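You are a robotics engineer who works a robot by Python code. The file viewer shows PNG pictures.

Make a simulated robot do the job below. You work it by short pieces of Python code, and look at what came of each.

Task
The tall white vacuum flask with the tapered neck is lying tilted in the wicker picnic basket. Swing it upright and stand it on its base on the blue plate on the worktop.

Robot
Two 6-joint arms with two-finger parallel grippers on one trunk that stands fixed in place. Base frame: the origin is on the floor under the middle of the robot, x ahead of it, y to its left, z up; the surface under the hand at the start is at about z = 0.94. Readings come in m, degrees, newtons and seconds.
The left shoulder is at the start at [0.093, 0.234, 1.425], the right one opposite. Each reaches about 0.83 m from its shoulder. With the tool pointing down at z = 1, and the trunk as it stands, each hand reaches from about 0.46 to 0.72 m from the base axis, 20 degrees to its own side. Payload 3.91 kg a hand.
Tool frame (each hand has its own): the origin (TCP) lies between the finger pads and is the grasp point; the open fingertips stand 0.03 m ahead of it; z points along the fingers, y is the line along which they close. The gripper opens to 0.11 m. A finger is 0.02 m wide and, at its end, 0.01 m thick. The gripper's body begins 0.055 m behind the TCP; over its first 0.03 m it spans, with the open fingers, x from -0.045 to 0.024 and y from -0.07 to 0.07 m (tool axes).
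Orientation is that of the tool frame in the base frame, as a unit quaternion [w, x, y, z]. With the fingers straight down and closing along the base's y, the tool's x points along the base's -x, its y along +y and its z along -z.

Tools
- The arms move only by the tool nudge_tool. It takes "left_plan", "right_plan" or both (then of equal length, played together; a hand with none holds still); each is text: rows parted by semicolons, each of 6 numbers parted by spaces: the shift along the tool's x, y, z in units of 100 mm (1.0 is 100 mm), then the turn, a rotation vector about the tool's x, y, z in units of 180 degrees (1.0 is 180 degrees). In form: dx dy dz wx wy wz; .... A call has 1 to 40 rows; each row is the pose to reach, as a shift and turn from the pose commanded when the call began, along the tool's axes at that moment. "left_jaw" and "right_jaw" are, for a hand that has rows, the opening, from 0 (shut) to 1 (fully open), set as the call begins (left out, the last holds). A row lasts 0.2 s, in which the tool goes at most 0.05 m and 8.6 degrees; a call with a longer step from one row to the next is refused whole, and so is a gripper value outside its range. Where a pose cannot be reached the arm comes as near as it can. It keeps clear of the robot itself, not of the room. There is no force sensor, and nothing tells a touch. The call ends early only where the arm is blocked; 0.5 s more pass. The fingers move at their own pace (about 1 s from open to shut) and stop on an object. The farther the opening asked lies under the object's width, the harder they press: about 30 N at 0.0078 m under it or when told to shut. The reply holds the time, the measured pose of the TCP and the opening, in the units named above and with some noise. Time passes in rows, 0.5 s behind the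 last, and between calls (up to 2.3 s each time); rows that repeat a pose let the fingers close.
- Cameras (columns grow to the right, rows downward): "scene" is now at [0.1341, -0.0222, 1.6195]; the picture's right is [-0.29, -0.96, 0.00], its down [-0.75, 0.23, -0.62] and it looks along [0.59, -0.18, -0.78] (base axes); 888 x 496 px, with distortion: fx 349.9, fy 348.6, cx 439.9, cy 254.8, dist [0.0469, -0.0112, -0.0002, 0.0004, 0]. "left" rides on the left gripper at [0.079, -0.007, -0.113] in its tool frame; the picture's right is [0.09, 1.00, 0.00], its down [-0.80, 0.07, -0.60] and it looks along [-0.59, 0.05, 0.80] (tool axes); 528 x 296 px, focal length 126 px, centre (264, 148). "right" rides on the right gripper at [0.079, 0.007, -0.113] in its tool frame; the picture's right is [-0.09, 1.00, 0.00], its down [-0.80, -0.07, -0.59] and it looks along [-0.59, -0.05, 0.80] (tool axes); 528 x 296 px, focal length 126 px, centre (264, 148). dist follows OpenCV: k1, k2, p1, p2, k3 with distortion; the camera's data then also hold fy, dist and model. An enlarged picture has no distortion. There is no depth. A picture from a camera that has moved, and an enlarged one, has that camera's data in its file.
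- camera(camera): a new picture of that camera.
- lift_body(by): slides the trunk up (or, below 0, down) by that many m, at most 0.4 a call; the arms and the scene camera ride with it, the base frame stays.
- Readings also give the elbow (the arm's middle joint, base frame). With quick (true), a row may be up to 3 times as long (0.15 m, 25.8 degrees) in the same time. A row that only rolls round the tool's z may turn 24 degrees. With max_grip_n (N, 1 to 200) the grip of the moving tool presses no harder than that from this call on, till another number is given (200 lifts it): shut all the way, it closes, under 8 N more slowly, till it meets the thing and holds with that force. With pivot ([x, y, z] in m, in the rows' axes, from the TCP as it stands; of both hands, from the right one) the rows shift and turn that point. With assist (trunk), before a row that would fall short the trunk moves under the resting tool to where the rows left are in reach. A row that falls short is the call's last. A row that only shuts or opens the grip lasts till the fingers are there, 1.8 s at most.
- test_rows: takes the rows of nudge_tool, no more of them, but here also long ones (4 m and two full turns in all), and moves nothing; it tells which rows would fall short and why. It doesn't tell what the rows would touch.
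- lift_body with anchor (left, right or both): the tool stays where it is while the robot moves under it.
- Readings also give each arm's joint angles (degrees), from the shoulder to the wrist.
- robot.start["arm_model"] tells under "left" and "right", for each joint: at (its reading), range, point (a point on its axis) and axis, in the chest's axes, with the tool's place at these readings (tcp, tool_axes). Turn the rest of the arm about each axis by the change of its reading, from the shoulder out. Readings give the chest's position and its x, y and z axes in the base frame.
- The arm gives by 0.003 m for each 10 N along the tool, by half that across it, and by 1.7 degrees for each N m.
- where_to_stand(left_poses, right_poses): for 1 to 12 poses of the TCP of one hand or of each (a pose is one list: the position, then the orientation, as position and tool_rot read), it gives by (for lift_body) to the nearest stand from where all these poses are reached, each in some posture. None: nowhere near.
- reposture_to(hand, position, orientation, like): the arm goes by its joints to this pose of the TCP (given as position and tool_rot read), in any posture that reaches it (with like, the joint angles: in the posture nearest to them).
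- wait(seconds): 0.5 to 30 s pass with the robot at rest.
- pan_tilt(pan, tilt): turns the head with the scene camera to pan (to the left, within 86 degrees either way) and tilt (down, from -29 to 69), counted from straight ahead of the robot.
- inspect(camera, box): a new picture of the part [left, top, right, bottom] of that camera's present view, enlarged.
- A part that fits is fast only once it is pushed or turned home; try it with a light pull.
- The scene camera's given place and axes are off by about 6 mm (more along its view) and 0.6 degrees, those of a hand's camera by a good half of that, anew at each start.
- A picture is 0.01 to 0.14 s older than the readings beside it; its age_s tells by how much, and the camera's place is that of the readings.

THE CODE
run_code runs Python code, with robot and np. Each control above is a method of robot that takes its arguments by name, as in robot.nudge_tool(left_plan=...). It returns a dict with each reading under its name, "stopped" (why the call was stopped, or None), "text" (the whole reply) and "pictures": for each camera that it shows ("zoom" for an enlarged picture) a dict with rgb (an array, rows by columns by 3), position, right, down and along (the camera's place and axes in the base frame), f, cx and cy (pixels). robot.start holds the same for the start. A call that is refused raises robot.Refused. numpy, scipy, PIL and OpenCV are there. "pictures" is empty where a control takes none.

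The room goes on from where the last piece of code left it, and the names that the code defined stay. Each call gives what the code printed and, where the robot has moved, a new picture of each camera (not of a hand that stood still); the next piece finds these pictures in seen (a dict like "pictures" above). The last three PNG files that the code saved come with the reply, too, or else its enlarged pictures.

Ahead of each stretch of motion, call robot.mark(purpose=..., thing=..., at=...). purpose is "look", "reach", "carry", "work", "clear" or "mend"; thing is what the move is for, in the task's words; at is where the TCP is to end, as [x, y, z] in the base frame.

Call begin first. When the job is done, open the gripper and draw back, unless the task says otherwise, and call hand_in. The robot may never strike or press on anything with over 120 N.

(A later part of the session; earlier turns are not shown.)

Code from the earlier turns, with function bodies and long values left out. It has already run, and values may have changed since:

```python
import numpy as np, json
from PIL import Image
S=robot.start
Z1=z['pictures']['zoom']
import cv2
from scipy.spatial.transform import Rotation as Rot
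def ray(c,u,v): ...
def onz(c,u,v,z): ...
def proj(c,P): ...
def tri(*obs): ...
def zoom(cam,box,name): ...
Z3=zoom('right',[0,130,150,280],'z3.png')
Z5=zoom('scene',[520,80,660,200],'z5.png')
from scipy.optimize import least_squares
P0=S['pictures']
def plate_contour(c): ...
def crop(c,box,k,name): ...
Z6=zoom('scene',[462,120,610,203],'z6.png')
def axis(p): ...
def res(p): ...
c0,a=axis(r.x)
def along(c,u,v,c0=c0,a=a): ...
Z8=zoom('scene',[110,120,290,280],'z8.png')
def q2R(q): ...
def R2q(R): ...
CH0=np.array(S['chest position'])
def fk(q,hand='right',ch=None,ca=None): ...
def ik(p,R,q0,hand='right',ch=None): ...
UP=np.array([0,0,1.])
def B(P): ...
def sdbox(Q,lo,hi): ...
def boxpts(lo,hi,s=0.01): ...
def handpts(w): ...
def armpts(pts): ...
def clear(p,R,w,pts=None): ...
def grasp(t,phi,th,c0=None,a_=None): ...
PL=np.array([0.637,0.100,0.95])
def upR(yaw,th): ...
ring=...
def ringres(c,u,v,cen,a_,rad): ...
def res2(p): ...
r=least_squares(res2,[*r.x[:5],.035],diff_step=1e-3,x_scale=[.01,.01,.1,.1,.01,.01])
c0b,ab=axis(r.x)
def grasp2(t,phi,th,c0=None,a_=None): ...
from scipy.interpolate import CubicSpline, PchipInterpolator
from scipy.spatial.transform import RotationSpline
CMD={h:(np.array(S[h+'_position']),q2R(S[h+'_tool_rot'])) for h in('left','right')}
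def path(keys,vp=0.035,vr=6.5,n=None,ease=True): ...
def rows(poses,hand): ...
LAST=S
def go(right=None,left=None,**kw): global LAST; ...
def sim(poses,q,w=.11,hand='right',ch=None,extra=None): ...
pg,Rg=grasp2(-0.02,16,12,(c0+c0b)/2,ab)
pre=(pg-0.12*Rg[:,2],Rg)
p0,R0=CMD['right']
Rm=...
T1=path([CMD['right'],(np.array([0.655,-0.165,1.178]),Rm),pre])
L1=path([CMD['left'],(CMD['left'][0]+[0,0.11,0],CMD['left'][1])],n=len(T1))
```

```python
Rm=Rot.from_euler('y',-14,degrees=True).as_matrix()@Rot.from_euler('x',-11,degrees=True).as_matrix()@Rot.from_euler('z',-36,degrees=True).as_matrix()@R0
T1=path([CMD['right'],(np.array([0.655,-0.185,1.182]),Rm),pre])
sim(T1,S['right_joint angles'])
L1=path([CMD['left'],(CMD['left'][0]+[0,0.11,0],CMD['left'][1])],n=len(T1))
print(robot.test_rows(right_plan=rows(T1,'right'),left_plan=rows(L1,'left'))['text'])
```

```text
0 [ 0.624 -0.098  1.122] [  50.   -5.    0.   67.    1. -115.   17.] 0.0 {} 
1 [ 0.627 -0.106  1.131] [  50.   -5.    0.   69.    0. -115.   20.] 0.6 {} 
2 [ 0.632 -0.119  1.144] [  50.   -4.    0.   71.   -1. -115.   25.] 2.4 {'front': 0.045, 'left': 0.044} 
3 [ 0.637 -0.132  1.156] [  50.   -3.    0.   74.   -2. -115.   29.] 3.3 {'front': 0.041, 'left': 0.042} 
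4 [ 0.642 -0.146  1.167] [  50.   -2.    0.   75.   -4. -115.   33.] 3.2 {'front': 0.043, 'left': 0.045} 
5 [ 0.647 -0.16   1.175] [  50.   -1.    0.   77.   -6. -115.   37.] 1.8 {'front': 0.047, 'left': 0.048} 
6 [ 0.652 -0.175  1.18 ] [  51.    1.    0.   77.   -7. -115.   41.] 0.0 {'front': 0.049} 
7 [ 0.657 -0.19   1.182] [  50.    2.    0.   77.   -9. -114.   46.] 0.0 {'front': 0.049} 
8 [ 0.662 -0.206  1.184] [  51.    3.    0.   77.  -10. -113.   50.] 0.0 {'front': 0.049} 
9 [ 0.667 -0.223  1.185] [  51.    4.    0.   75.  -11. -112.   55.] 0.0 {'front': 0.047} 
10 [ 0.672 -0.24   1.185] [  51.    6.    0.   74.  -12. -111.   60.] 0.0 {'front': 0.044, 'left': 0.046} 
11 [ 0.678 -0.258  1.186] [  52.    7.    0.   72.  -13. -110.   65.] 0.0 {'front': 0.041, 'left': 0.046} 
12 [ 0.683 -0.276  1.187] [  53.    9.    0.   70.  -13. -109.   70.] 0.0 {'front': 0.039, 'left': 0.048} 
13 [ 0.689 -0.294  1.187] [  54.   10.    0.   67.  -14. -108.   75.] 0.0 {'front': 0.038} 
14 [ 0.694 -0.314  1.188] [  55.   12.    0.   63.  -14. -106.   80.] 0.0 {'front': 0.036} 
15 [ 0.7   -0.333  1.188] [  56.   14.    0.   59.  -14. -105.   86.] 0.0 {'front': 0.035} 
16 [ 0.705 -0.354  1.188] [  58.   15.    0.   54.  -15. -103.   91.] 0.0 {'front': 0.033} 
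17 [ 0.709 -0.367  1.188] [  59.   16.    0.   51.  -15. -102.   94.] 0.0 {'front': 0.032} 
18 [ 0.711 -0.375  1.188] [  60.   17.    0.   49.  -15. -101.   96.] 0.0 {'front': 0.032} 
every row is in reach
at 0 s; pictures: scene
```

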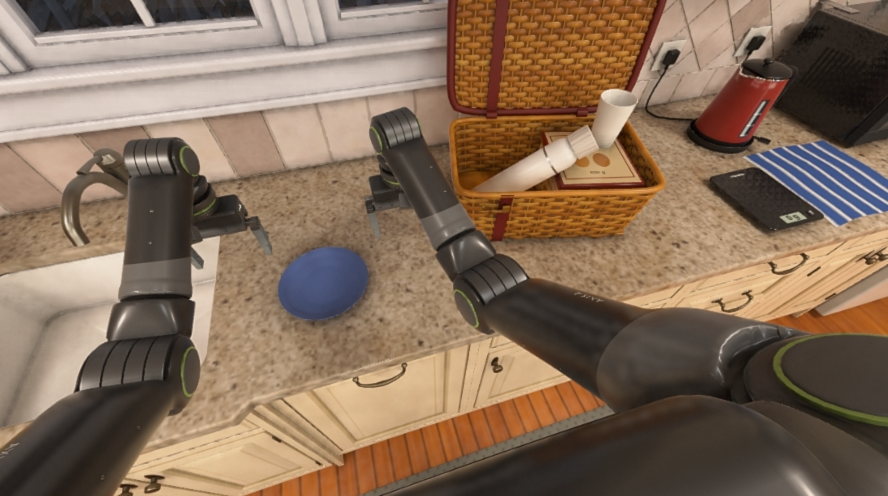

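```python
Rm=Rot.from_euler('y',-17,degrees=True).as_matrix()@Rot.from_euler('x',-11,degrees=True).as_matrix()@Rot.from_euler('z',-36,degrees=True).as_matrix()@R0
T1=path([CMD['right'],(np.array([0.66,-0.188,1.181]),Rm),pre])
L1=path([CMD['left'],(CMD['left'][0]+[0,0.11,0],CMD['left'][1])],n=len(T1))
robot.mark(purpose='reach',thing='white vacuum flask',at=[float(x) for x in pre[0]])
o=go(right=T1,left=L1,right_jaw=0.9)
```

```text
time_s: 5.1
left_position: [0.6388, 0.3439, 1.1167]
left_tool_rot: [-0.001, 0.0, 1.0, -0.001]
left_gripper_width: 0.1102
left_joint angles: [46.2, 23.5, 0.0, 64.9, 22.2, -111.5, 1.4]
left_elbow: [0.3573, 0.3436, 1.2217]
right_position: [0.7108, -0.3742, 1.1879]
right_tool_rot: [0.241, 0.745, 0.609, -0.123]
right_gripper_width: 0.0988
right_joint angles: [58.6, 17.0, 0.0, 51.7, -15.0, -102.4, 95.9]
right_elbow: [0.402, -0.29, 1.2707]
left joints allow a turn about the tool's z of: [170.0, -170.0]
right joints allow a turn about the tool's z of: [70.0, -260.0]
trunk travel left (down, up): [-0.914, 0.026]
chest position: [0.008, -0.0002, 1.4188]
chest axes: [[1.0, 0.0, -0.0051], [0.0, 1.0, -0.0002], [0.0051, 0.0002, 1.0]]
head pan, tilt: [-17.0, 51.3]
right err [-0.0001  0.0003 -0.0003] [-0.0768  0.1111 -0.1214]
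left err [-0.0029 -0.0023  0.0013] [ 0. -0.  0.]
at 5 s; pictures: scene, right, left
```

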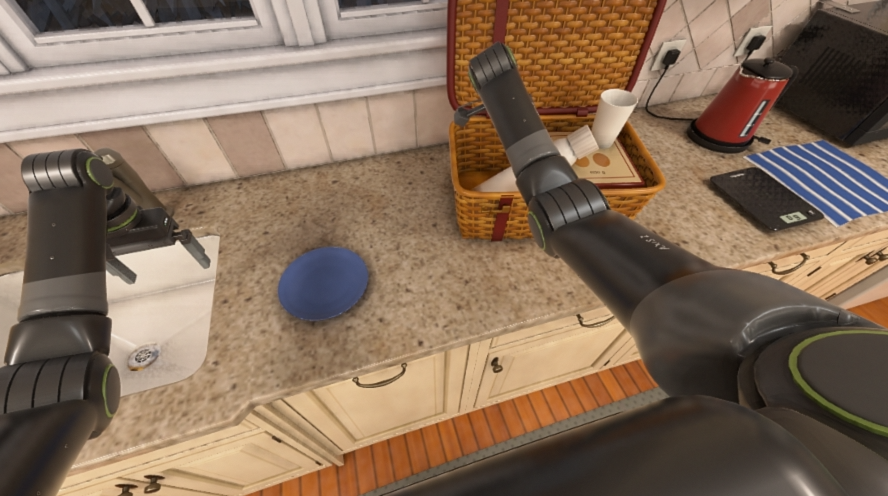

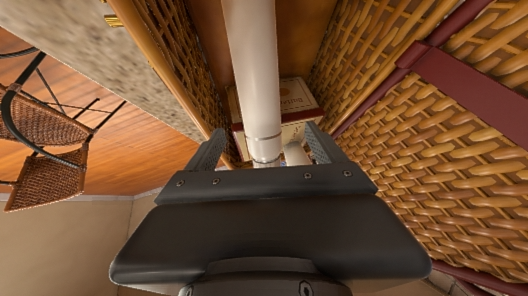

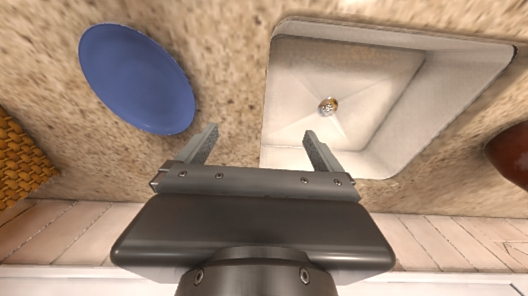

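```python
P1=dict(seen)
Y1=zoom('right',[160,0,360,175],'y1.png')
Y2=zoom('right',[215,105,325,175],'y2.png')
Y3=zoom('right',[200,0,310,70],'y3.png')
print(P1['right']['position'])
```

```text
y1.png {'f': 212.9, 'cx': 270.8, 'cy': 250.3, 'rgb': (296, 528, 3)}
y2.png {'f': 532.2, 'cx': 238.6, 'cy': 181.8, 'rgb': (296, 528, 3)}
y3.png {'f': 532.2, 'cx': 302.1, 'cy': 625.8, 'rgb': (296, 528, 3)}
[ 0.7225 -0.2513  1.2491]
at 5 s; pictures: y1.png, y2.png, y3.png
```

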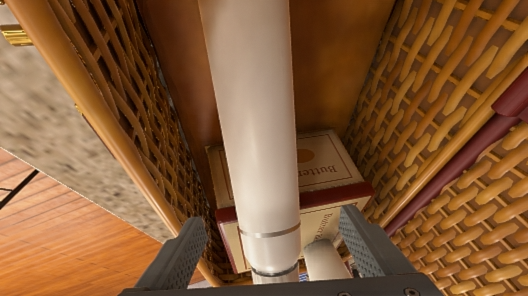

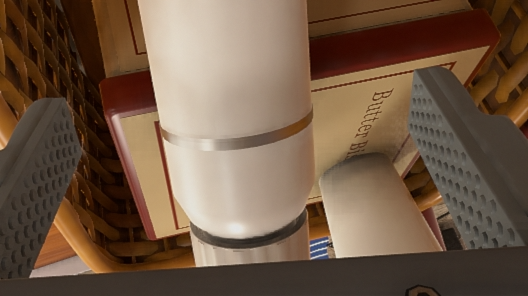

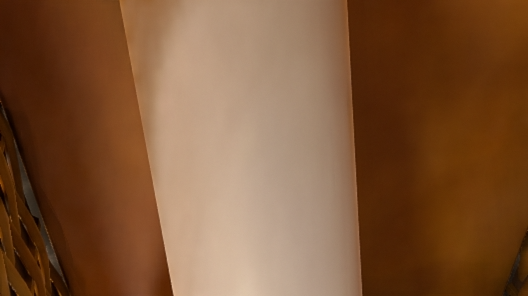

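```python
def biased(c,b):
    M=np.stack([c['right'],c['down'],c['along']],1)
    M2=M@Rot.from_rotvec(b[3:]).as_matrix()
    d=dict(c);d['position']=c['position']+M@b[:3];d['right'],d['down'],d['along']=M2.T;return d
silS=[(Z6,u,v) for u,v in [(60,415),(250,303),(485,167),(560,125),(375,423),(565,323),(650,279)]]
silH=[(Z3,u/3,40+v/3) for u,v in [(0,254),(190,210),(380,165),(580,120),(0,538),(280,449),(600,338),(930,224)]]
silH+=[(Y3,u,v) for u,v in [(120,1),(147,150),(173,295),(347,1),(354,150),(361,295)]]+[(Y2,u,v) for u,v in [(139,1),(152,80),(160,125),(307,1),(311,80),(313,120)]]
ringS=ring[:5];ringH=ring[5:]+[(Y2,u,v) for u,v in [(163,133),(185,141),(215,144),(250,141),(285,131),(310,116)]]
ptsSH=[((Z5,252,214),[(Z3,205,188),(Y2,497,30)]),((Z5,325,440),[(Y2,103,92)]),((Z1,310,354),[(Z3,170,62)]),((Z5,412,135),[(Z3,100,224)])]
def res3(p):
    cc,aa=axis(p);bs=p[6:12];bh=p[12:18];r=[]
    for L,b in((silS,bs),(silH,bh)):
        for c,u,v in L:
            o,d=ray(biased(c,b),u,v);n=np.cross(d,aa);n/=np.linalg.norm(n);r.append((abs((cc-o)@n)-p[4])/.0007)
    for L,b in((ringS,bs),(ringH,bh)):
        for c,u,v in L: r.append(ringres(biased(c,b),u,v,cc+aa*p[5],aa,p[4]+.0005)/.001)
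    for s_,hs in ptsSH:
        r+=list(tri2([(biased(s_[0],bs),*s_[1:])]+[(biased(h[0],bh),*h[1:]) for h in hs])[1]/.003)
    return np.r_[r,bs[:3]/[.004,.004,.007],bs[3:]/.007,bh[:3]/.0025,bh[3:]/.004]
def tri2(obs):
    A=np.zeros((3,3));b=np.zeros(3);R=[]
    for c,u,v in obs:
        o,d=ray(c,u,v);M=np.eye(3)-np.outer(d,d);A+=M;b+=M@o;R.append((o,M))
    p=np.linalg.solve(A,b);return p,np.concatenate([M@(p-o) for o,M in R])
def jac(f,h):
    return lambda p:np.stack([(f(p+np.eye(len(p))[i]*h)-f(p-np.eye(len(p))[i]*h))/(2*h) for i in range(len(p))],1)
r3=least_squares(res3,np.r_[r.x,np.zeros(12)],jac=jac(res3,2e-4),max_nfev=30)
print(r3.x,np.degrees(r3.x[2:4]));print(r3.fun.round(1))
c1,a1=axis(r3.x);bs=r3.x[6:12];bh=r3.x[12:18];print(c1,a1,B(c1))
for s_,hs in ptsSH:
    p=tri2([(biased(s_[0],bs),*s_[1:])]+[(biased(h[0],bh),*h[1:]) for h in hs])[0];print(p,B(p))
for n,(u,v) in dict(ringU=(490,165),shU=(572,117),captU=(745,33),captL=(815,175),last=(60,415)).items(): print(n,along(biased(Z6,bs),u,v,c1,a1))
print('top of view',along(biased(Y3,bh),233,0,c1,a1))
print('front rim',[B(onz(biased(Y1,bh),u,v,1.108)) for u,v in [(40,20),(100,130),(165,220)]])
print('floor',[B(onz(biased(Y1,bh),u,v,.948)) for u,v in [(150,20),(195,150),(385,20),(345,125)]])
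Rr=q2R(LAST['right_tool_rot']);pr=np.array(LAST['right_position'])
print('tips',proj(Y2,[pr+Rr@[.01,s*.0494,.03] for s in(-1,1)]),proj(biased(Y2,bh),[pr+Rr@[.01,s*.0494,.03] for s in(-1,1)]))
```

```text
[ 0.7094  1.1172 -1.8573  0.6709  0.0336  0.0095 -0.0018 -0.001  -0.0008
 -0.     -0.005  -0.0029 -0.0003  0.0009  0.0018 -0.0003  0.0002 -0.0002] [-106.4127   38.4418]
[-0.5  0.4  0.1 -0.6 -0.6 -0.1  0.5 -0.5 -0.2  0.5  0.4 -1.4  0.9  0.3
 -0.2 -0.3 -0.1  0.3 -0.1 -0.3 -0.5 -0.6  0.3  0.5  0.5  0.5  0.5  0.1
  0.3  0.2  0.3  0.1  0.4  0.4  0.3  0.1  0.1  0.6  0.3  0.1  0.1  0.2
  0.2  0.1 -0.4  0.1 -0.6  0.1  0.   0.1  0.3 -0.2  0.5 -0.2  0.5 -0.6
  0.2 -0.5  0.6 -0.1  0.  -0.1  0.1 -0.   0.1 -0.2 -0.1 -0.2  0.2  0.1
  0.2 -0.5 -0.2 -0.1 -0.  -0.7 -0.4 -0.1  0.3  0.7 -0.1  0.  -0. ]
[ 0.7094 -0.45    1.1172] [-0.2213 -0.7513  0.6217] [[0.803  0.2477 1.1172]]
[ 0.8552 -0.5189  1.0912] [[0.9618 0.2759 1.0912]]
[ 0.6494 -0.4574  1.0895] [[0.7469 0.2706 1.0895]]
[ 0.6346 -0.3195  1.1129] [[0.6964 0.1414 1.1129]]
[ 0.8646 -0.6286  1.1238] [[0.9997 0.3792 1.1238]]
ringU (np.float64(0.008), np.float64(0.0334), array([ 0.7077, -0.456 ,  1.1222]))
shU (np.float64(0.0414), np.float64(0.0335), array([ 0.7003, -0.4811,  1.1429]))
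captU (np.float64(0.105), np.float64(0.0284), array([ 0.6862, -0.5289,  1.1825]))
captL (np.float64(0.1048), np.float64(0.0287), array([ 0.6863, -0.5287,  1.1823]))
last (np.float64(-0.1915), np.float64(0.0333), array([ 0.7518, -0.3062,  0.9982]))
top of view (np.float64(-0.1674), np.float64(0.0002), array([ 0.7465, -0.3242,  1.0131]))
front rim [array([[0.7046, 0.0949, 1.108 ]]), array([[0.698 , 0.1412, 1.108 ]]), array([[0.6982, 0.2361, 1.108 ]])]
floor [array([[0.7274, 0.144 , 0.948 ]]), array([[0.7299, 0.2864, 0.948 ]]), array([[0.9814, 0.1533, 0.948 ]]), array([[0.9792, 0.2782, 0.948 ]])]
tips [[ 70.8168  91.6521]
 [406.648   64.2403]] [[ 69.7763  87.4986]
 [409.6963  59.6808]]
at 5 s; pictures: none, as the robot has not moved
```

```python
Zb=biased(Z1,bs)
print('rim',B(np.array([onz(Zb,u,v,1.106) for u,v in [(200,346),(450,350),(690,343),(712,322),(170,290),(165,190),(190,157),(560,150),(640,190)]])))
print('cup',B(onz(biased(Z5,bs),500,265,1.09)))
OB=dict(front=([.688,.03,.94],[.712,.49,1.115]),frontlow=([.70,.03,.94],[.73,.49,1.0]),left=([.69,.022,.94],[1.0,.046,1.115]),right=([.69,.468,.94],[1.0,.5,1.115]),back=([.975,.02,.94],[1.1,.5,1.45]),tin=([.745,.269,.94],[.965,.47,1.091]),cup=([.86,.375,1.087],[.95,.465,1.22]),top=([.45,-1,.8],[1.2,1,.942]))
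qn=LAST['right_joint angles']
for t in (-0.04,-0.05,-0.06):
    for phi in (13,16):
      for th in (8,12):
        p,R=grasp2(t,phi,th,c1,a1);q,er=ik(p,R,qn);cl=clear(p,R,.10,fk(q)[2])
        print(t,phi,th,p.round(3),q.round(0),round(er,1),{k:v for k,v in cl.items() if v<.04})
```

```text
rim [[0.7168 0.0542 1.106 ]
 [0.7068 0.2595 1.106 ]
 [0.7104 0.4604 1.106 ]
 [0.7362 0.4896 1.106 ]
 [0.7903 0.033  1.106 ]
 [0.9444 0.0358 1.106 ]
 [1.003  0.064  1.106 ]
 [1.0067 0.4448 1.106 ]
 [0.9328 0.5005 1.106 ]]
cup [[0.9087 0.4192 1.09  ]]
-0.04 13 8 [ 0.718 -0.42   1.092] [ 64.  18.   0.  19. -17. -78. 101.] 0.0 {'front': 0.017, 'left': 0.03, 'tin': 0.022}
-0.04 13 12 [ 0.718 -0.42   1.092] [ 62.  19.   0.  23. -12. -79.  99.] 0.0 {'front': 0.017, 'left': 0.037, 'tin': 0.023}
-0.04 16 8 [ 0.718 -0.42   1.092] [ 59.  18.   0.  29. -17. -80. 100.] 0.0 {'front': 0.013, 'left': 0.03, 'tin': 0.02}
-0.04 16 12 [ 0.718 -0.42   1.092] [ 58.  19.   0.  31. -12. -81.  98.] 0.0 {'front': 0.014, 'left': 0.037, 'tin': 0.022}
-0.05 13 8 [ 0.721 -0.412  1.086] [ 67.  17.   0.  11. -17. -74. 103.] 0.0 {'front': 0.015, 'left': 0.02, 'tin': 0.03}
-0.05 13 12 [ 0.721 -0.412  1.086] [ 64.  18.   0.  19. -12. -77. 100.] 0.0 {'front': 0.015, 'left': 0.027, 'tin': 0.031}
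-0.05 16 8 [ 0.721 -0.412  1.086] [ 60.  17.   0.  26. -17. -78. 101.] 0.0 {'front': 0.012, 'left': 0.02, 'tin': 0.028}
-0.05 16 12 [ 0.721 -0.412  1.086] [ 59.  18.   0.  29. -12. -79.  99.] 0.0 {'front': 0.013, 'left': 0.027, 'tin': 0.03}
-0.06 13 8 [ 0.723 -0.405  1.08 ] [ 69.  16.   0.   7. -18. -71. 105.] 2.0 {'front': 0.014, 'left': 0.01, 'tin': 0.038}
-0.06 13 12 [ 0.723 -0.405  1.08 ] [ 67.  17.   0.  11. -13. -73. 102.] 0.0 {'front': 0.014, 'left': 0.017, 'tin': 0.039}
-0.06 16 8 [ 0.723 -0.405  1.08 ] [ 61.  16.   0.  23. -18. -77. 102.] 0.0 {'front': 0.011, 'left': 0.01, 'tin': 0.036}
-0.06 16 12 [ 0.723 -0.405  1.08 ] [ 60.  17.   0.  26. -13. -78. 100.] 0.0 {'front': 0.011, 'left': 0.017, 'tin': 0.037}
at 5 s; pictures: none, as the robot has not moved
```

```python
TG=-0.047
pg,Rg=grasp2(TG,15,10,c1,a1)
T2=path([CMD['right'],(pg-0.06*Rg[:,2],Rg),(pg,Rg)],vp=0.022)
def flask_in_hand(p,R):
    f,b=handpts(.099);Q=np.vstack([f,b])@R.T+p-c1;t=Q@a1;d=np.linalg.norm(Q-np.outer(t,a1),axis=1)-.0336
    return round(d[(t>-.24)&(t<.11)].min(),3)
sim(T2,qn,w=.099,extra=flask_in_hand)
tt=robot.test_rows(right_plan=rows(T2,'right'))['text'];print(tt)
if 'every row is in reach' in tt:
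    robot.mark(purpose='reach',thing='white vacuum flask',at=[float(x) for x in pg])
    o=go(right=T2)
```

```text
0 [ 0.711 -0.375  1.182] [  59.   17.    0.   48.  -15. -100.   96.] 0.0 {'front': 0.032} 0.046
1 [ 0.711 -0.377  1.17 ] [ 59.  17.   0.  47. -15. -98.  97.] 0.0 {'front': 0.025} 0.039
2 [ 0.712 -0.381  1.152] [ 58.  16.   0.  45. -15. -95.  97.] 0.0 {'front': 0.021} 0.029
3 [ 0.713 -0.386  1.134] [ 58.  16.   0.  42. -15. -92.  97.] 0.0 {'front': 0.019, 'left': 0.045} 0.021
4 [ 0.715 -0.393  1.118] [ 58.  17.   0.  38. -15. -89.  98.] 0.0 {'front': 0.013, 'left': 0.031, 'tin': 0.046} 0.015
5 [ 0.717 -0.403  1.102] [ 59.  17.   0.  33. -15. -84.  99.] 0.0 {'front': 0.013, 'left': 0.026, 'tin': 0.037} 0.015
6 [ 0.719 -0.411  1.093] [ 60.  18.   0.  28. -15. -81. 100.] 0.0 {'front': 0.014, 'left': 0.026, 'tin': 0.031} 0.016
7 [ 0.72  -0.415  1.088] [ 61.  18.   0.  26. -15. -79. 100.] 0.0 {'front': 0.014, 'left': 0.026, 'tin': 0.027} 0.013
every row is in reach
time_s: 7.7
left_position: [0.6399, 0.3442, 1.1175]
left_tool_rot: [-0.001, 0.0, 1.0, -0.001]
left_gripper_width: 0.1102
left_joint angles: [46.3, 23.5, 0.0, 64.7, 22.2, -111.4, 1.4]
left_elbow: [0.3546, 0.3411, 1.2209]
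right_position: [0.7202, -0.4148, 1.0876]
right_tool_rot: [0.24, 0.737, 0.619, -0.122]
right_gripper_width: 0.0988
right_joint angles: [58.2, 18.1, 0.0, 31.5, -14.0, -81.8, 98.9]
right_elbow: [0.4005, -0.2969, 1.2704]
right joints allow a turn about the tool's z of: [70.0, -270.0]
trunk travel left (down, up): [-0.914, 0.026]
chest position: [0.0077, 0.0001, 1.419]
chest axes: [[1.0, 0.0, -0.0052], [0.0, 1.0, -0.0001], [0.0052, 0.0001, 1.0]]
head pan, tilt: [-17.0, 51.3]
right err [ 0.0004 -0.0001 -0.0004] [ 0.2174 -0.041   0.1125]
at 8 s; pictures: scene, right
```

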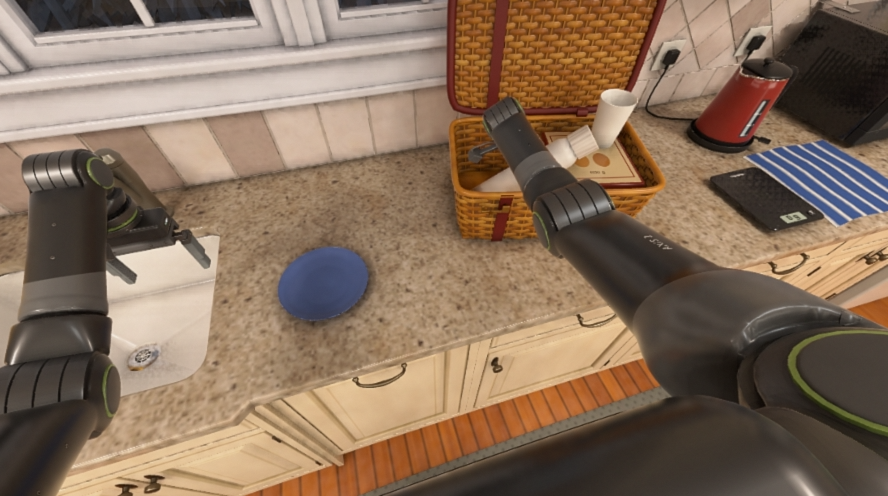

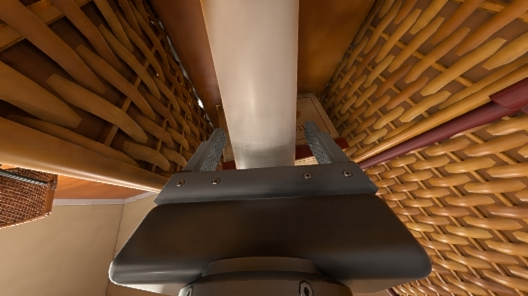

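```python
P2=dict(seen)
def edges(c,vs):
    g=c['rgb'].astype(float)
    return g
X1=zoom('right',[170,0,350,175],'x1.png')
def sil(c,c_,a_,rad,ts):
    o=c['position'];out=[]
    for t in ts:
        p=c_+a_*t;v=o-p;v-=a_*(v@a_);D=np.linalg.norm(v);v/=D;w=np.cross(a_,v);ca=rad/D;sa=np.sqrt(1-ca*ca)
        out.append([p+rad*(ca*v+s*sa*w) for s in(-1,1)])
    out=np.array(out);return proj(c,out[:,0]),proj(c,out[:,1])
def draw(c,curves,name,k=2):
    im=cv2.resize(np.ascontiguousarray(c['rgb']),None,fx=k,fy=k,interpolation=cv2.INTER_CUBIC)
    for cu in curves:
        for u,v in cu:
            if abs(u)<5000 and abs(v)<5000: cv2.circle(im,(int(round(u*k)),int(round(v*k))),1,(0,255,0),-1)
    Image.fromarray(im).save(name)
draw(X1,sil(biased(X1,bh),c1,a1,.0336,np.arange(-.2,.03,.005)),'x1.png')
```

```text
x1.png {'f': 212.9, 'cx': 270.8, 'cy': 250.3, 'rgb': (296, 528, 3)}
at 8 s; pictures: x1.png
```

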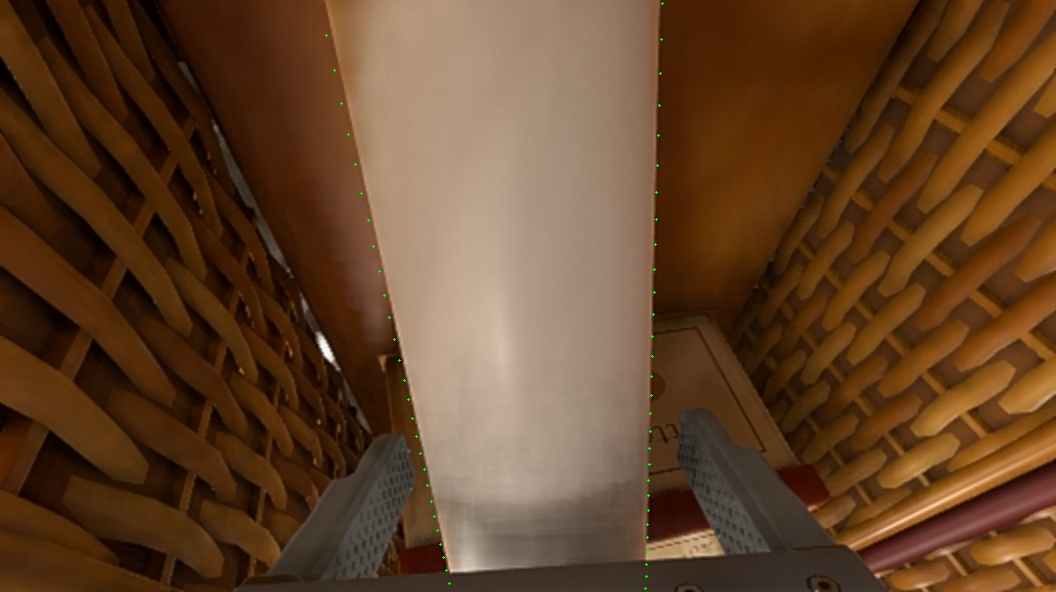

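```python
o=go(right=[CMD['right']],right_jaw=0.0)
ef=np.cross(UP,a1);ef/=np.linalg.norm(ef);hf=np.array([a1[0],a1[1],0]);hf/=np.linalg.norm(hf);el0=np.degrees(np.arcsin(a1[2]))
aT=Rg.T@a1   # flask axis in the tool frame
def Rsw(el,dyaw):
    return Rot.from_euler('z',dyaw,degrees=True).as_matrix()@Rot.from_rotvec(-ef*np.radians(el-el0)).as_matrix()@Rg
print(aT,Rsw(90,0)@aT,Rsw(90,0)[:,2])
LB=0.186;LT=0.152
def flaskpts(p,R):
    ax=R@aT;u=R[:,1];v=np.cross(ax,u);an=np.linspace(0,2*np.pi,24,endpoint=False)
    return np.array([p+ax*t+.0336*(np.cos(x)*u+np.sin(x)*v) for t in np.linspace(-LB,LT,24) for x in an])
def fclear(p,R):
    P=flaskpts(p,R);Q=B(P)
    return 'F',round(P[:,2].min(),3),{k:round(float(d),3) for k,v in OB.items() for d in [sdbox(Q,*v).min()] if d<.045}
K=[(pg,Rg),(pg+hf*.012+UP*.032,Rsw(44,0)),(pg+hf*.005+UP*.13-ef*.003,Rsw(66,16)),(np.array([0.725,-0.37,1.335]),Rsw(90,50))]
T3=path(K,vp=.03,vr=6)
q3=sim(T3,o['right_joint angles'],w=.067,extra=fclear)
print(robot.test_rows(right_plan=rows(T3,'right'))['text'])
```

```text
time_s: 9.4
left_position: [0.64, 0.3443, 1.1174]
left_tool_rot: [-0.001, 0.0, 1.0, -0.001]
left_gripper_width: 0.1102
left_joint angles: [46.2, 23.5, 0.0, 64.8, 22.2, -111.4, 1.4]
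left_elbow: [0.3547, 0.3411, 1.2212]
right_position: [0.7199, -0.4144, 1.0878]
right_tool_rot: [0.242, 0.737, 0.619, -0.123]
right_gripper_width: 0.0662
right_joint angles: [58.0, 18.0, 0.0, 31.8, -14.1, -81.9, 99.0]
right_elbow: [0.4042, -0.2968, 1.2693]
right joints allow a turn about the tool's z of: [70.0, -270.0]
trunk travel left (down, up): [-0.914, 0.026]
chest position: [0.0085, -0.0, 1.4185]
chest axes: [[1.0, 0.0001, -0.0056], [-0.0001, 1.0, -0.0001], [0.0056, 0.0001, 1.0]]
head pan, tilt: [-17.0, 51.3]
right err [ 0.0001  0.0003 -0.0002] [-0.0226 -0.0982  0.1131]
[-0.9848 -0.     -0.1736] [-0.  0.  1.] [-0.0243 -0.9845 -0.1736]
0 [ 0.719 -0.419  1.097] [ 60.  18.   0.  27. -16. -81.  99.] 0.0 {'front': 0.02, 'left': 0.032, 'tin': 0.024} ('F', np.float64(0.952), {'frontlow': 0.043, 'left': 0.005, 'tin': 0.006, 'cup': 0.044, 'top': 0.01})
1 [ 0.717 -0.426  1.115] [ 60.  18.   0.  30. -19. -84.  98.] 0.0 {'front': 0.027, 'left': 0.042, 'tin': 0.016} ('F', np.float64(0.963), {'frontlow': 0.043, 'left': 0.017, 'tin': 0.016, 'cup': 0.042, 'top': 0.021})
2 [ 0.716 -0.426  1.142] [ 60.  17.   0.  35. -24. -88.  95.] 0.0 {'front': 0.046, 'tin': 0.029} ('F', np.float64(0.981), {'frontlow': 0.039, 'left': 0.028, 'tin': 0.035, 'top': 0.039})
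3 [ 0.716 -0.424  1.165] [ 59.  17.   0.  40. -29. -90.  90.] 0.0 {'tin': 0.046} ('F', np.float64(0.995), {'frontlow': 0.036, 'left': 0.038})
4 [ 0.716 -0.423  1.184] [ 57.  16.   0.  46. -33. -92.  85.] 0.0 {} ('F', np.float64(1.009), {'frontlow': 0.036})
5 [ 0.716 -0.421  1.202] [ 56.  15.   0.  51. -37. -92.  79.] 0.0 {} ('F', np.float64(1.022), {'front': 0.04, 'frontlow': 0.041})
6 [ 0.716 -0.418  1.22 ] [ 54.  15.   0.  57. -39. -91.  74.] 0.0 {} ('F', np.float64(1.036), {'front': 0.036})
7 [ 0.716 -0.415  1.237] [ 52.  15.   0.  62. -42. -89.  68.] 0.0 {} ('F', np.float64(1.051), {'front': 0.033})
8 [ 0.716 -0.411  1.255] [ 50.  14.   0.  68. -43. -87.  63.] 0.0 {} ('F', np.float64(1.067), {'front': 0.033})
9 [ 0.718 -0.405  1.272] [ 49.  14.   0.  72. -43. -84.  58.] 0.0 {} ('F', np.float64(1.083), {'front': 0.035})
10 [ 0.719 -0.397  1.289] [ 48.  14.   0.  77. -43. -81.  54.] 0.0 {} ('F', np.float64(1.1), {'front': 0.038})
11 [ 0.721 -0.389  1.305] [ 47.  14.   0.  81. -42. -78.  49.] 0.0 {} ('F', np.float64(1.117), {'front': 0.042})
12 [ 0.723 -0.38   1.321] [ 46.  14.   0.  84. -41. -74.  45.] 0.0 {} ('F', np.float64(1.133), {})
13 [ 0.724 -0.373  1.33 ] [ 45.  14.   0.  86. -40. -72.  42.] 0.0 {} ('F', np.float64(1.144), {})
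14 [ 0.725 -0.37   1.335] [ 45.  14.   0.  87. -39. -70.  41.] 0.0 {} ('F', np.float64(1.149), {})
every row is in reach
at 9 s; pictures: scene, right
```

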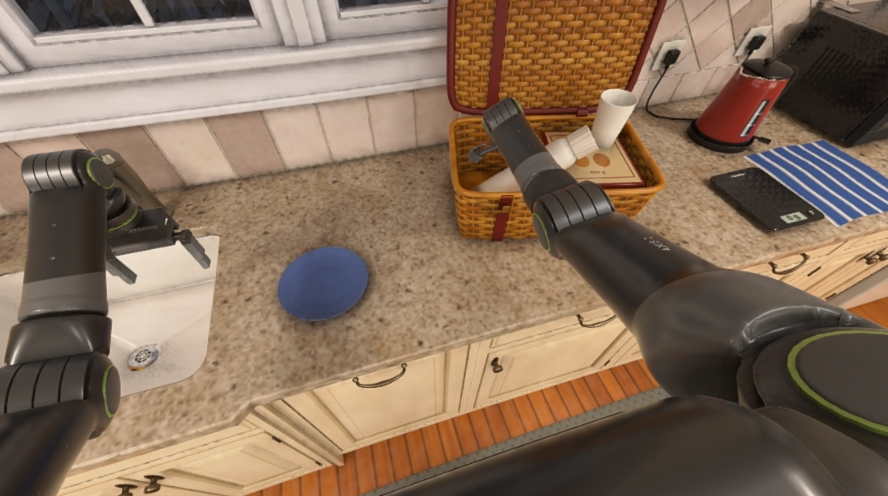

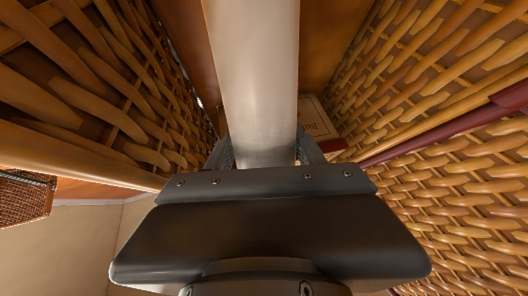

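```python
P3=dict(seen)
K=[(pg,Rg),(pg+hf*.011+UP*.033,Rsw(44,0)),(pg+hf*.005+UP*.13+ef*.006,Rsw(66,16)),(np.array([0.732,-0.37,1.335]),Rsw(90,50))]
T3=path(K,vp=.028,vr=5.5)
tt=robot.test_rows(right_plan=rows(T3,'right'))['text'];print(tt,len(T3))
if 'every row is in reach' in tt:
    robot.mark(purpose='carry',thing='white vacuum flask',at=[0.732,-0.37,1.335])
    o=go(right=T3)
```

```text
every row is in reach 16
time_s: 13.6
left_position: [0.64, 0.3443, 1.1174]
left_tool_rot: [-0.001, 0.0, 1.0, -0.001]
left_gripper_width: 0.1102
left_joint angles: [46.3, 23.5, 0.0, 64.5, 22.1, -111.3, 1.4]
left_elbow: [0.357, 0.3415, 1.2183]
right_position: [0.7332, -0.3711, 1.3356]
right_tool_rot: [0.602, 0.271, 0.716, -0.226]
right_gripper_width: 0.0001
right_joint angles: [45.1, 14.3, 0.0, 86.2, -38.8, -70.0, 41.4]
right_elbow: [0.3526, -0.29, 1.1964]
right joints allow a turn about the tool's z of: [130.0, -210.0]
trunk travel left (down, up): [-0.914, 0.026]
chest position: [0.0073, 0.001, 1.4191]
chest axes: [[1.0, 0.0, -0.005], [0.0, 1.0, -0.0003], [0.005, 0.0003, 1.0]]
head pan, tilt: [-17.0, 51.3]
right err [ 0.0012 -0.0011  0.0006] [ 0.0773 -0.1423  0.0778]
at 14 s; pictures: scene, right
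```

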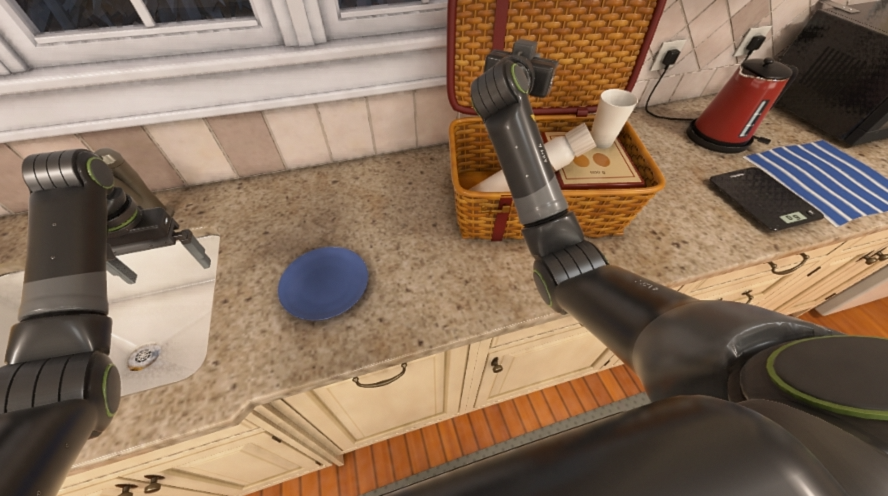

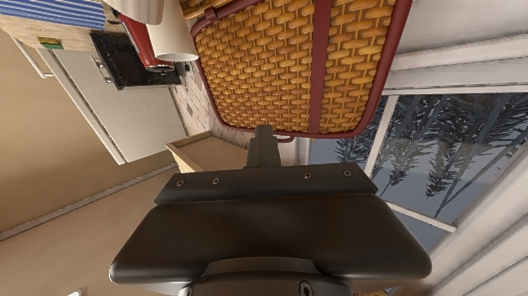

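```python
P4=dict(seen)
W1=zoom('scene',[520,80,660,200],'w1.png')
W2=zoom('scene',[462,120,610,203],'w2.png')
W3=zoom('right',[95,0,215,70],'w3.png')
```

```text
w1.png {'f': 1463.5, 'cx': -173.5, 'cy': 724.2, 'rgb': (498, 888, 3)}
w2.png {'f': 2101.9, 'cx': -126.7, 'cy': 806.8, 'rgb': (498, 888, 3)}
w3.png {'f': 532.2, 'cx': 724.9, 'cy': 625.8, 'rgb': (296, 528, 3)}
at 14 s; pictures: w1.png, w2.png, w3.png
```

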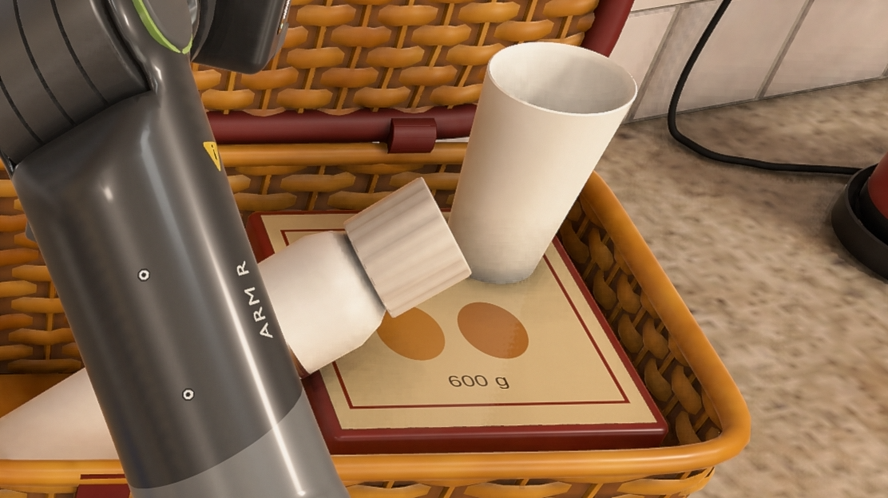

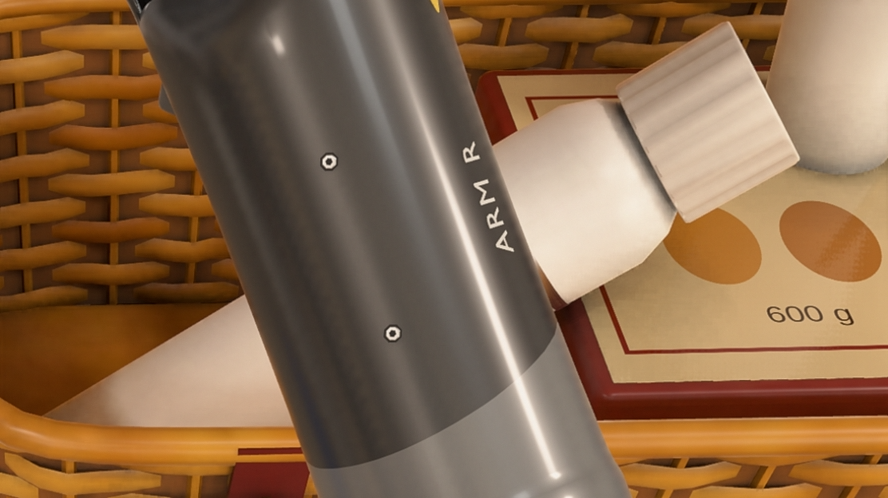

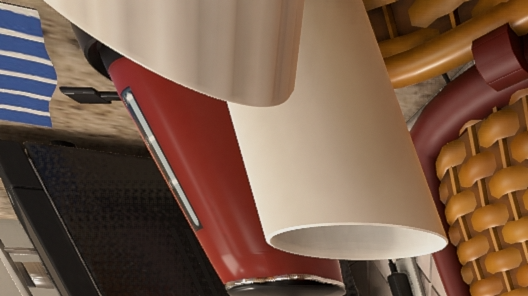

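```python
Wb=biased(W2,bs)
silW=[(45,415),(245,296),(495,148),(552,110),(567,305),(640,265)]
nf=np.cross(a1,ef)
def newaxis(p):
    A=c1+a1*(-.2)+ef*p[0];Bq=c1+a1*.1+ef*p[1];aa=(Bq-A)/np.linalg.norm(Bq-A);return A+aa*.2,aa
def res4(p):
    cc,aa=newaxis(p);r=[]
    for u,v in silW:
        o,d=ray(Wb,u,v);n=np.cross(d,aa);n/=np.linalg.norm(n);r.append(abs((cc-o)@n)-.0336)
    return r
r4=least_squares(res4,[0,0]);print(r4.x,r4.fun);c2,a2=newaxis(r4.x);print(c2,a2)
for n,(u,v) in dict(shU=(555,107),capbU=(617,90),captU=(728,22),captL=(800,160)).items(): print(n,along(Wb,u,v,c2,a2))
for n,(u,v) in dict(sh0=(572,117),sh1=(610,110),neckU=(632,112),capbU=(630,98),neckL=(689,228),shL1=(682,245),shL0=(655,277)).items(): print(n,along(biased(Z6,bs),u,v,c1,a1)[:2])
qn=LAST['right_joint angles']
for t in (-0.02,0.0,0.025):
    for phi in (10,13,15):
      for th in (8,):
        p,R=grasp2(t,phi,th,c2,a2);q,er=ik(p,R,[60,18,0,30,-15,-80,100]);cl=clear(p,R,.09,fk(q)[2])
        print(t,phi,th,p.round(3),q.round(0),round(er,1),{k:v for k,v in cl.items() if v<.04})
x=robot.camera(camera='right');print(x.keys(),x['text'])
```

```text
[0.0043 0.01  ] [ 0.0002 -0.0002 -0.0008  0.0005 -0.0002 -0.0001]
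[ 0.7172 -0.4523  1.1172] [-0.2032 -0.7565  0.6216]
shU (np.float64(0.0379), np.float64(0.0345), array([ 0.7095, -0.4809,  1.1407]))
capbU (np.float64(0.0594), np.float64(0.028), array([ 0.7051, -0.4972,  1.1541]))
captU (np.float64(0.1023), np.float64(0.0286), array([ 0.6964, -0.5297,  1.1808]))
captL (np.float64(0.1025), np.float64(0.0281), array([ 0.6964, -0.5298,  1.1809]))
sh0 (np.float64(0.0414), np.float64(0.0335))
sh1 (np.float64(0.054), np.float64(0.0287))
neckU (np.float64(0.0603), np.float64(0.024))
capbU (np.float64(0.0619), np.float64(0.0288))
neckL (np.float64(0.0598), np.float64(0.024))
shL1 (np.float64(0.0551), np.float64(0.0283))
shL0 (np.float64(0.0419), np.float64(0.0342))
-0.02 10 8 [ 0.721 -0.437  1.105] [ 70.  20.   0.   7. -16. -73. 100.] 4.1 {'front': 0.033, 'tin': 0.007}
-0.02 13 8 [ 0.721 -0.437  1.105] [ 65.  20.   0.  19. -15. -77.  98.] 0.0 {'front': 0.03, 'tin': 0.006}
-0.02 15 8 [ 0.721 -0.437  1.105] [ 61.  20.   0.  27. -15. -79.  97.] 0.0 {'front': 0.028, 'tin': 0.005}
0.0 10 8 [ 0.717 -0.452  1.117] [ 71.  21.   0.   7. -15. -74.  98.] 0.9 {'front': 0.036, 'tin': -0.002}
0.0 13 8 [ 0.717 -0.452  1.117] [ 63.  21.   0.  25. -14. -81.  96.] 0.0 {'front': 0.034, 'tin': -0.004}
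0.0 15 8 [ 0.717 -0.452  1.117] [ 60.  21.   0.  31. -14. -82.  95.] 0.0 {'front': 0.033, 'tin': -0.005}
0.025 10 8 [ 0.712 -0.471  1.133] [ 66.  24.   0.  19. -13. -81.  95.] 0.0 {'tin': 0.003}
0.025 13 8 [ 0.712 -0.471  1.133] [ 61.  24.   0.  29. -13. -83.  93.] 0.0 {'front': 0.039, 'tin': 0.001}
0.025 15 8 [ 0.712 -0.471  1.133] [ 59.  24.   0.  34. -12. -84.  92.] 0.0 {'front': 0.038, 'tin': 0.0}
dict_keys(['stopped', 'text', 'taken', 'pictures']) taken
at 14 s; pictures: none, as the robot has not moved
```

```python
ef=np.cross(UP,a2);ef/=np.linalg.norm(ef);hf=np.array([a2[0],a2[1],0]);hf/=np.linalg.norm(hf);el0=np.degrees(np.arcsin(a2[2]))
TH=10
def Rof(el,phi,th=TH):
    el,ph,th=np.radians([el,phi,th]);a_=hf*np.cos(el)+UP*np.sin(el);n=np.cross(a_,ef)
    z=-n*np.cos(ph)+ef*np.sin(ph);z2=z*np.cos(th)-a_*np.sin(th);x=-(a_*np.cos(th)+z*np.sin(th))
    return np.stack([x,np.cross(z2,x),z2],1)
TG=0.073
pg=c2+a2*TG;Rg=Rof(el0,13);aT=Rg.T@a2
def flask_in_hand(p,R,w=.09):
    f,b=handpts(w);Q=np.vstack([f,b])@R.T+p-c2;t=Q@a2;d=np.linalg.norm(Q-np.outer(t,a2),axis=1)-np.interp(t,[.038,.052],[.0336,.0285])
    m=(t>-.24)&(t<.105)
    return round(d[m].min(),3) if m.any() else None
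T4=path([CMD['right'],(pg-0.075*Rg[:,2],Rof(el0+6,18)),(pg,Rg)],vp=0.028)
q4=sim(T4,LAST['right_joint angles'],w=.09,extra=flask_in_hand)
print(robot.test_rows(right_plan=rows(T4,'right'))['text'])
LB=TG+.233;LT=.102-TG
def offs(el):
    el=np.radians(el);return hf*(LB*np.cos(el)-.0336*np.sin(el))+UP*(LB*np.sin(el)+.0336*np.cos(el))
E0=pg-offs(el0);print(E0,B(E0))
def swing(el,phi,dh,dz): return (E0+hf*dh+UP*dz+offs(el),Rof(el,phi))
K5=[(pg,Rg),swing(44,13,.012,.002),swing(52,15,.025,.003),swing(62,19,.04,.003),swing(72,25,.055,.004),swing(82,33,.07,.008),swing(90,42,.08,.018)]
T5=path(K5,vp=.022,vr=4.5)
sim(T5,q4,w=.057,extra=fclear)
```

```text
0 [ 0.729 -0.372  1.335] [ 46.  14.   0.  85. -39. -72.  43.] 0.0 {} 0.146
1 [ 0.724 -0.377  1.333] [ 47.  14.   0.  84. -39. -75.  45.] 0.0 {} 0.14
2 [ 0.718 -0.384  1.329] [ 48.  15.   0.  83. -39. -80.  49.] 0.0 {} 0.131
3 [ 0.713 -0.392  1.323] [ 49.  16.   0.  82. -38. -85.  53.] 0.0 {} 0.121
4 [ 0.709 -0.4    1.315] [ 51.  16.   0.  80. -36. -89.  57.] 0.0 {} 0.108
5 [ 0.705 -0.408  1.306] [ 52.  18.   0.  77. -34. -93.  61.] 0.0 {} 0.097
6 [ 0.702 -0.417  1.296] [ 53.  19.   0.  75. -32. -96.  66.] 0.0 {} 0.087
7 [ 0.699 -0.427  1.284] [ 54.  20.   0.  71. -29. -99.  70.] 0.0 {} 0.077
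8 [ 0.697 -0.438  1.27 ] [  55.   22.    0.   67.  -25. -100.   75.] 0.0 {} 0.064
9 [ 0.696 -0.451  1.253] [  56.   24.    0.   63.  -20. -101.   80.] 0.0 {} 0.049
10 [ 0.695 -0.466  1.232] [  57.   26.    0.   57.  -15. -100.   84.] 0.0 {} 0.032
11 [ 0.696 -0.481  1.209] [ 57.  27.   0.  51. -12. -97.  86.] 0.0 {} 0.02
12 [ 0.699 -0.495  1.186] [ 58.  28.   0.  44.  -9. -93.  87.] 0.0 {} 0.016
13 [ 0.701 -0.503  1.17 ] [ 59.  28.   0.  38.  -8. -89.  88.] 0.0 {'tin': 0.039} 0.016
14 [ 0.702 -0.507  1.163] [ 60.  29.   0.  35.  -7. -87.  88.] 0.0 {'tin': 0.031} 0.016
every row is in reach
[ 0.7591 -0.2962  0.946 ] [[0.8105 0.0861 0.946 ]]
0 [ 0.703 -0.505  1.169] [ 61.  28.   0.  35.  -9. -88.  88.] 0.0 {'tin': 0.04} ('F', np.float64(0.947), {'left': 0.0, 'tin': 0.005, 'cup': 0.043, 'top': 0.005})
1 [ 0.704 -0.5    1.18 ] [ 61.  27.   0.  36. -13. -89.  88.] 0.0 {} ('F', np.float64(0.948), {'left': 0.004, 'tin': 0.014, 'top': 0.006})
2 [ 0.707 -0.49   1.196] [ 62.  25.   0.  38. -18. -91.  88.] 0.0 {} ('F', np.float64(0.949), {'left': 0.008, 'tin': 0.024, 'top': 0.007})
3 [ 0.71  -0.479  1.209] [ 62.  23.   0.  40. -23. -93.  87.] 0.0 {} ('F', np.float64(0.949), {'left': 0.012, 'tin': 0.036, 'top': 0.007})
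4 [ 0.713 -0.466  1.22 ] [ 62.  21.   0.  42. -28. -93.  86.] 0.0 {} ('F', np.float64(0.949), {'left': 0.015, 'top': 0.007})
5 [ 0.717 -0.453  1.23 ] [ 62.  19.   0.  43. -33. -94.  85.] 0.0 {} ('F', np.float64(0.949), {'left': 0.019, 'top': 0.007})
6 [ 0.72  -0.44   1.238] [ 61.  17.   0.  44. -38. -93.  84.] 0.0 {} ('F', np.float64(0.949), {'left': 0.022, 'top': 0.007})
7 [ 0.724 -0.427  1.244] [ 61.  15.   0.  46. -43. -92.  82.] 0.0 {} ('F', np.float64(0.949), {'left': 0.026, 'top': 0.007})
8 [ 0.728 -0.414  1.25 ] [ 60.  14.   0.  47. -47. -91.  81.] 0.0 {} ('F', np.float64(0.95), {'left': 0.03, 'top': 0.008})
9 [ 0.731 -0.401  1.254] [ 59.  12.   0.  48. -52. -90.  79.] 0.0 {} ('F', np.float64(0.95), {'left': 0.034, 'top': 0.008})
10 [ 0.734 -0.388  1.258] [ 58.  10.   0.  49. -55. -88.  78.] 0.0 {} ('F', np.float64(0.951), {'left': 0.039, 'top': 0.009})
11 [ 0.738 -0.376  1.261] [ 57.   8.   0.  51. -59. -86.  76.] 0.0 {} ('F', np.float64(0.953), {'left': 0.043, 'top': 0.011})
12 [ 0.741 -0.364  1.264] [ 56.   7.   0.  53. -62. -84.  74.] 0.0 {} ('F', np.float64(0.956), {'top': 0.014})
13 [ 0.744 -0.352  1.267] [ 55.   6.   0.  55. -64. -81.  71.] 0.0 {} ('F', np.float64(0.96), {'top': 0.018})
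14 [ 0.746 -0.345  1.269] [ 54.   5.   0.  56. -65. -79.  69.] 0.0 {} ('F', np.float64(0.963), {'top': 0.021})
15 [ 0.747 -0.341  1.27 ] [ 54.   5.   0.  56. -66. -78.  68.] 0.0 {} ('F', np.float64(0.964), {'top': 0.022})
at 14 s; pictures: scene
```

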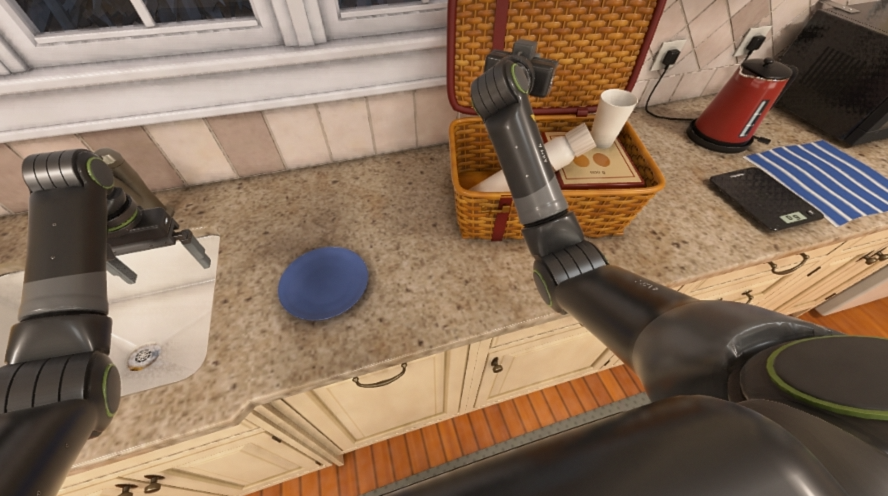

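```python
robot.mark(purpose='mend',thing='white vacuum flask',at=[float(x) for x in pg])
o=go(right=T4,right_jaw=0.82)
```

```text
time_s: 17.6
left_position: [0.6399, 0.3438, 1.1175]
left_tool_rot: [-0.001, 0.0, 1.0, -0.001]
left_gripper_width: 0.1102
left_joint angles: [46.3, 23.5, 0.0, 64.7, 22.2, -111.4, 1.4]
left_elbow: [0.357, 0.3415, 1.2183]
right_position: [0.7028, -0.5075, 1.1616]
right_tool_rot: [0.229, 0.736, 0.624, -0.131]
right_gripper_width: 0.09
right_joint angles: [58.6, 29.1, 0.0, 38.3, -6.6, -88.8, 87.8]
right_elbow: [0.3954, -0.3589, 1.2943]
right joints allow a turn about the tool's z of: [80.0, -260.0]
trunk travel left (down, up): [-0.914, 0.026]
chest position: [0.0086, -0.0007, 1.421]
chest axes: [[1.0, 0.0, -0.0052], [0.0, 1.0, 0.0003], [0.0052, -0.0003, 1.0]]
head pan, tilt: [-17.0, 51.3]
right err [ 0.0004 -0.     -0.0009] [0.1206 0.1454 0.0668]
at 18 s; pictures: scene, right
```

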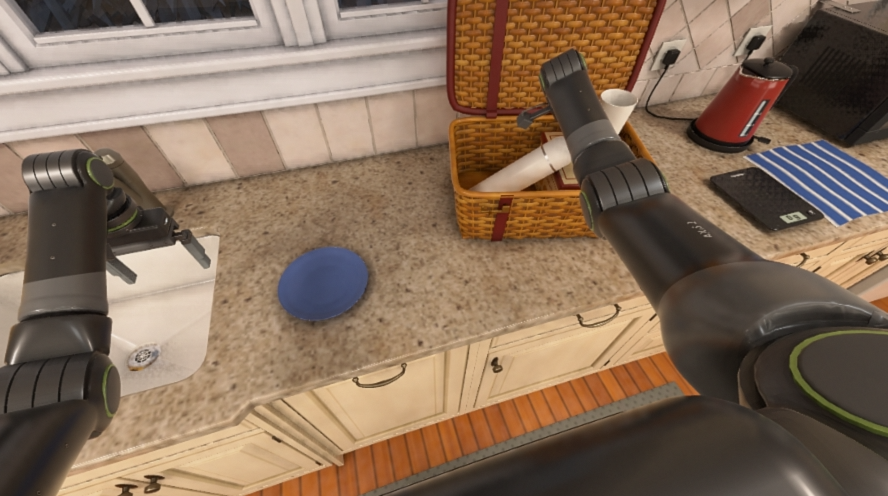

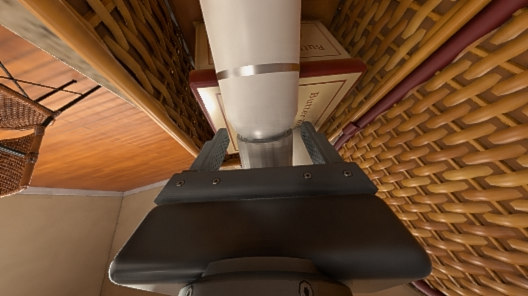

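```python
X2=zoom('right',[180,50,340,180],'x2.png')
def circ(c,cc,aa,t,rad):
    u=np.cross(aa,[1,0,0]);u/=np.linalg.norm(u);v=np.cross(aa,u);an=np.linspace(0,2*np.pi,60)
    N=np.outer(np.cos(an),u)+np.outer(np.sin(an),v);P=cc+aa*t+rad*N
    return proj(c,P[((c['position']-P)*N).sum(1)>-0.003])
Xb=biased(X2,bh)
draw(X2,list(sil(Xb,c2,a2,.0336,np.arange(-.1,.04,.005)))+list(sil(Xb,c2,a2,.0285,np.arange(.06,.103,.004)))+[circ(Xb,c2,a2,.0068,.034),circ(Xb,c2,a2,.059,.0285)],'x2.png')
```

```text
x2.png {'f': 286.5, 'cx': 273.1, 'cy': 223.1, 'rgb': (296, 528, 3)}
at 18 s; pictures: x2.png
```

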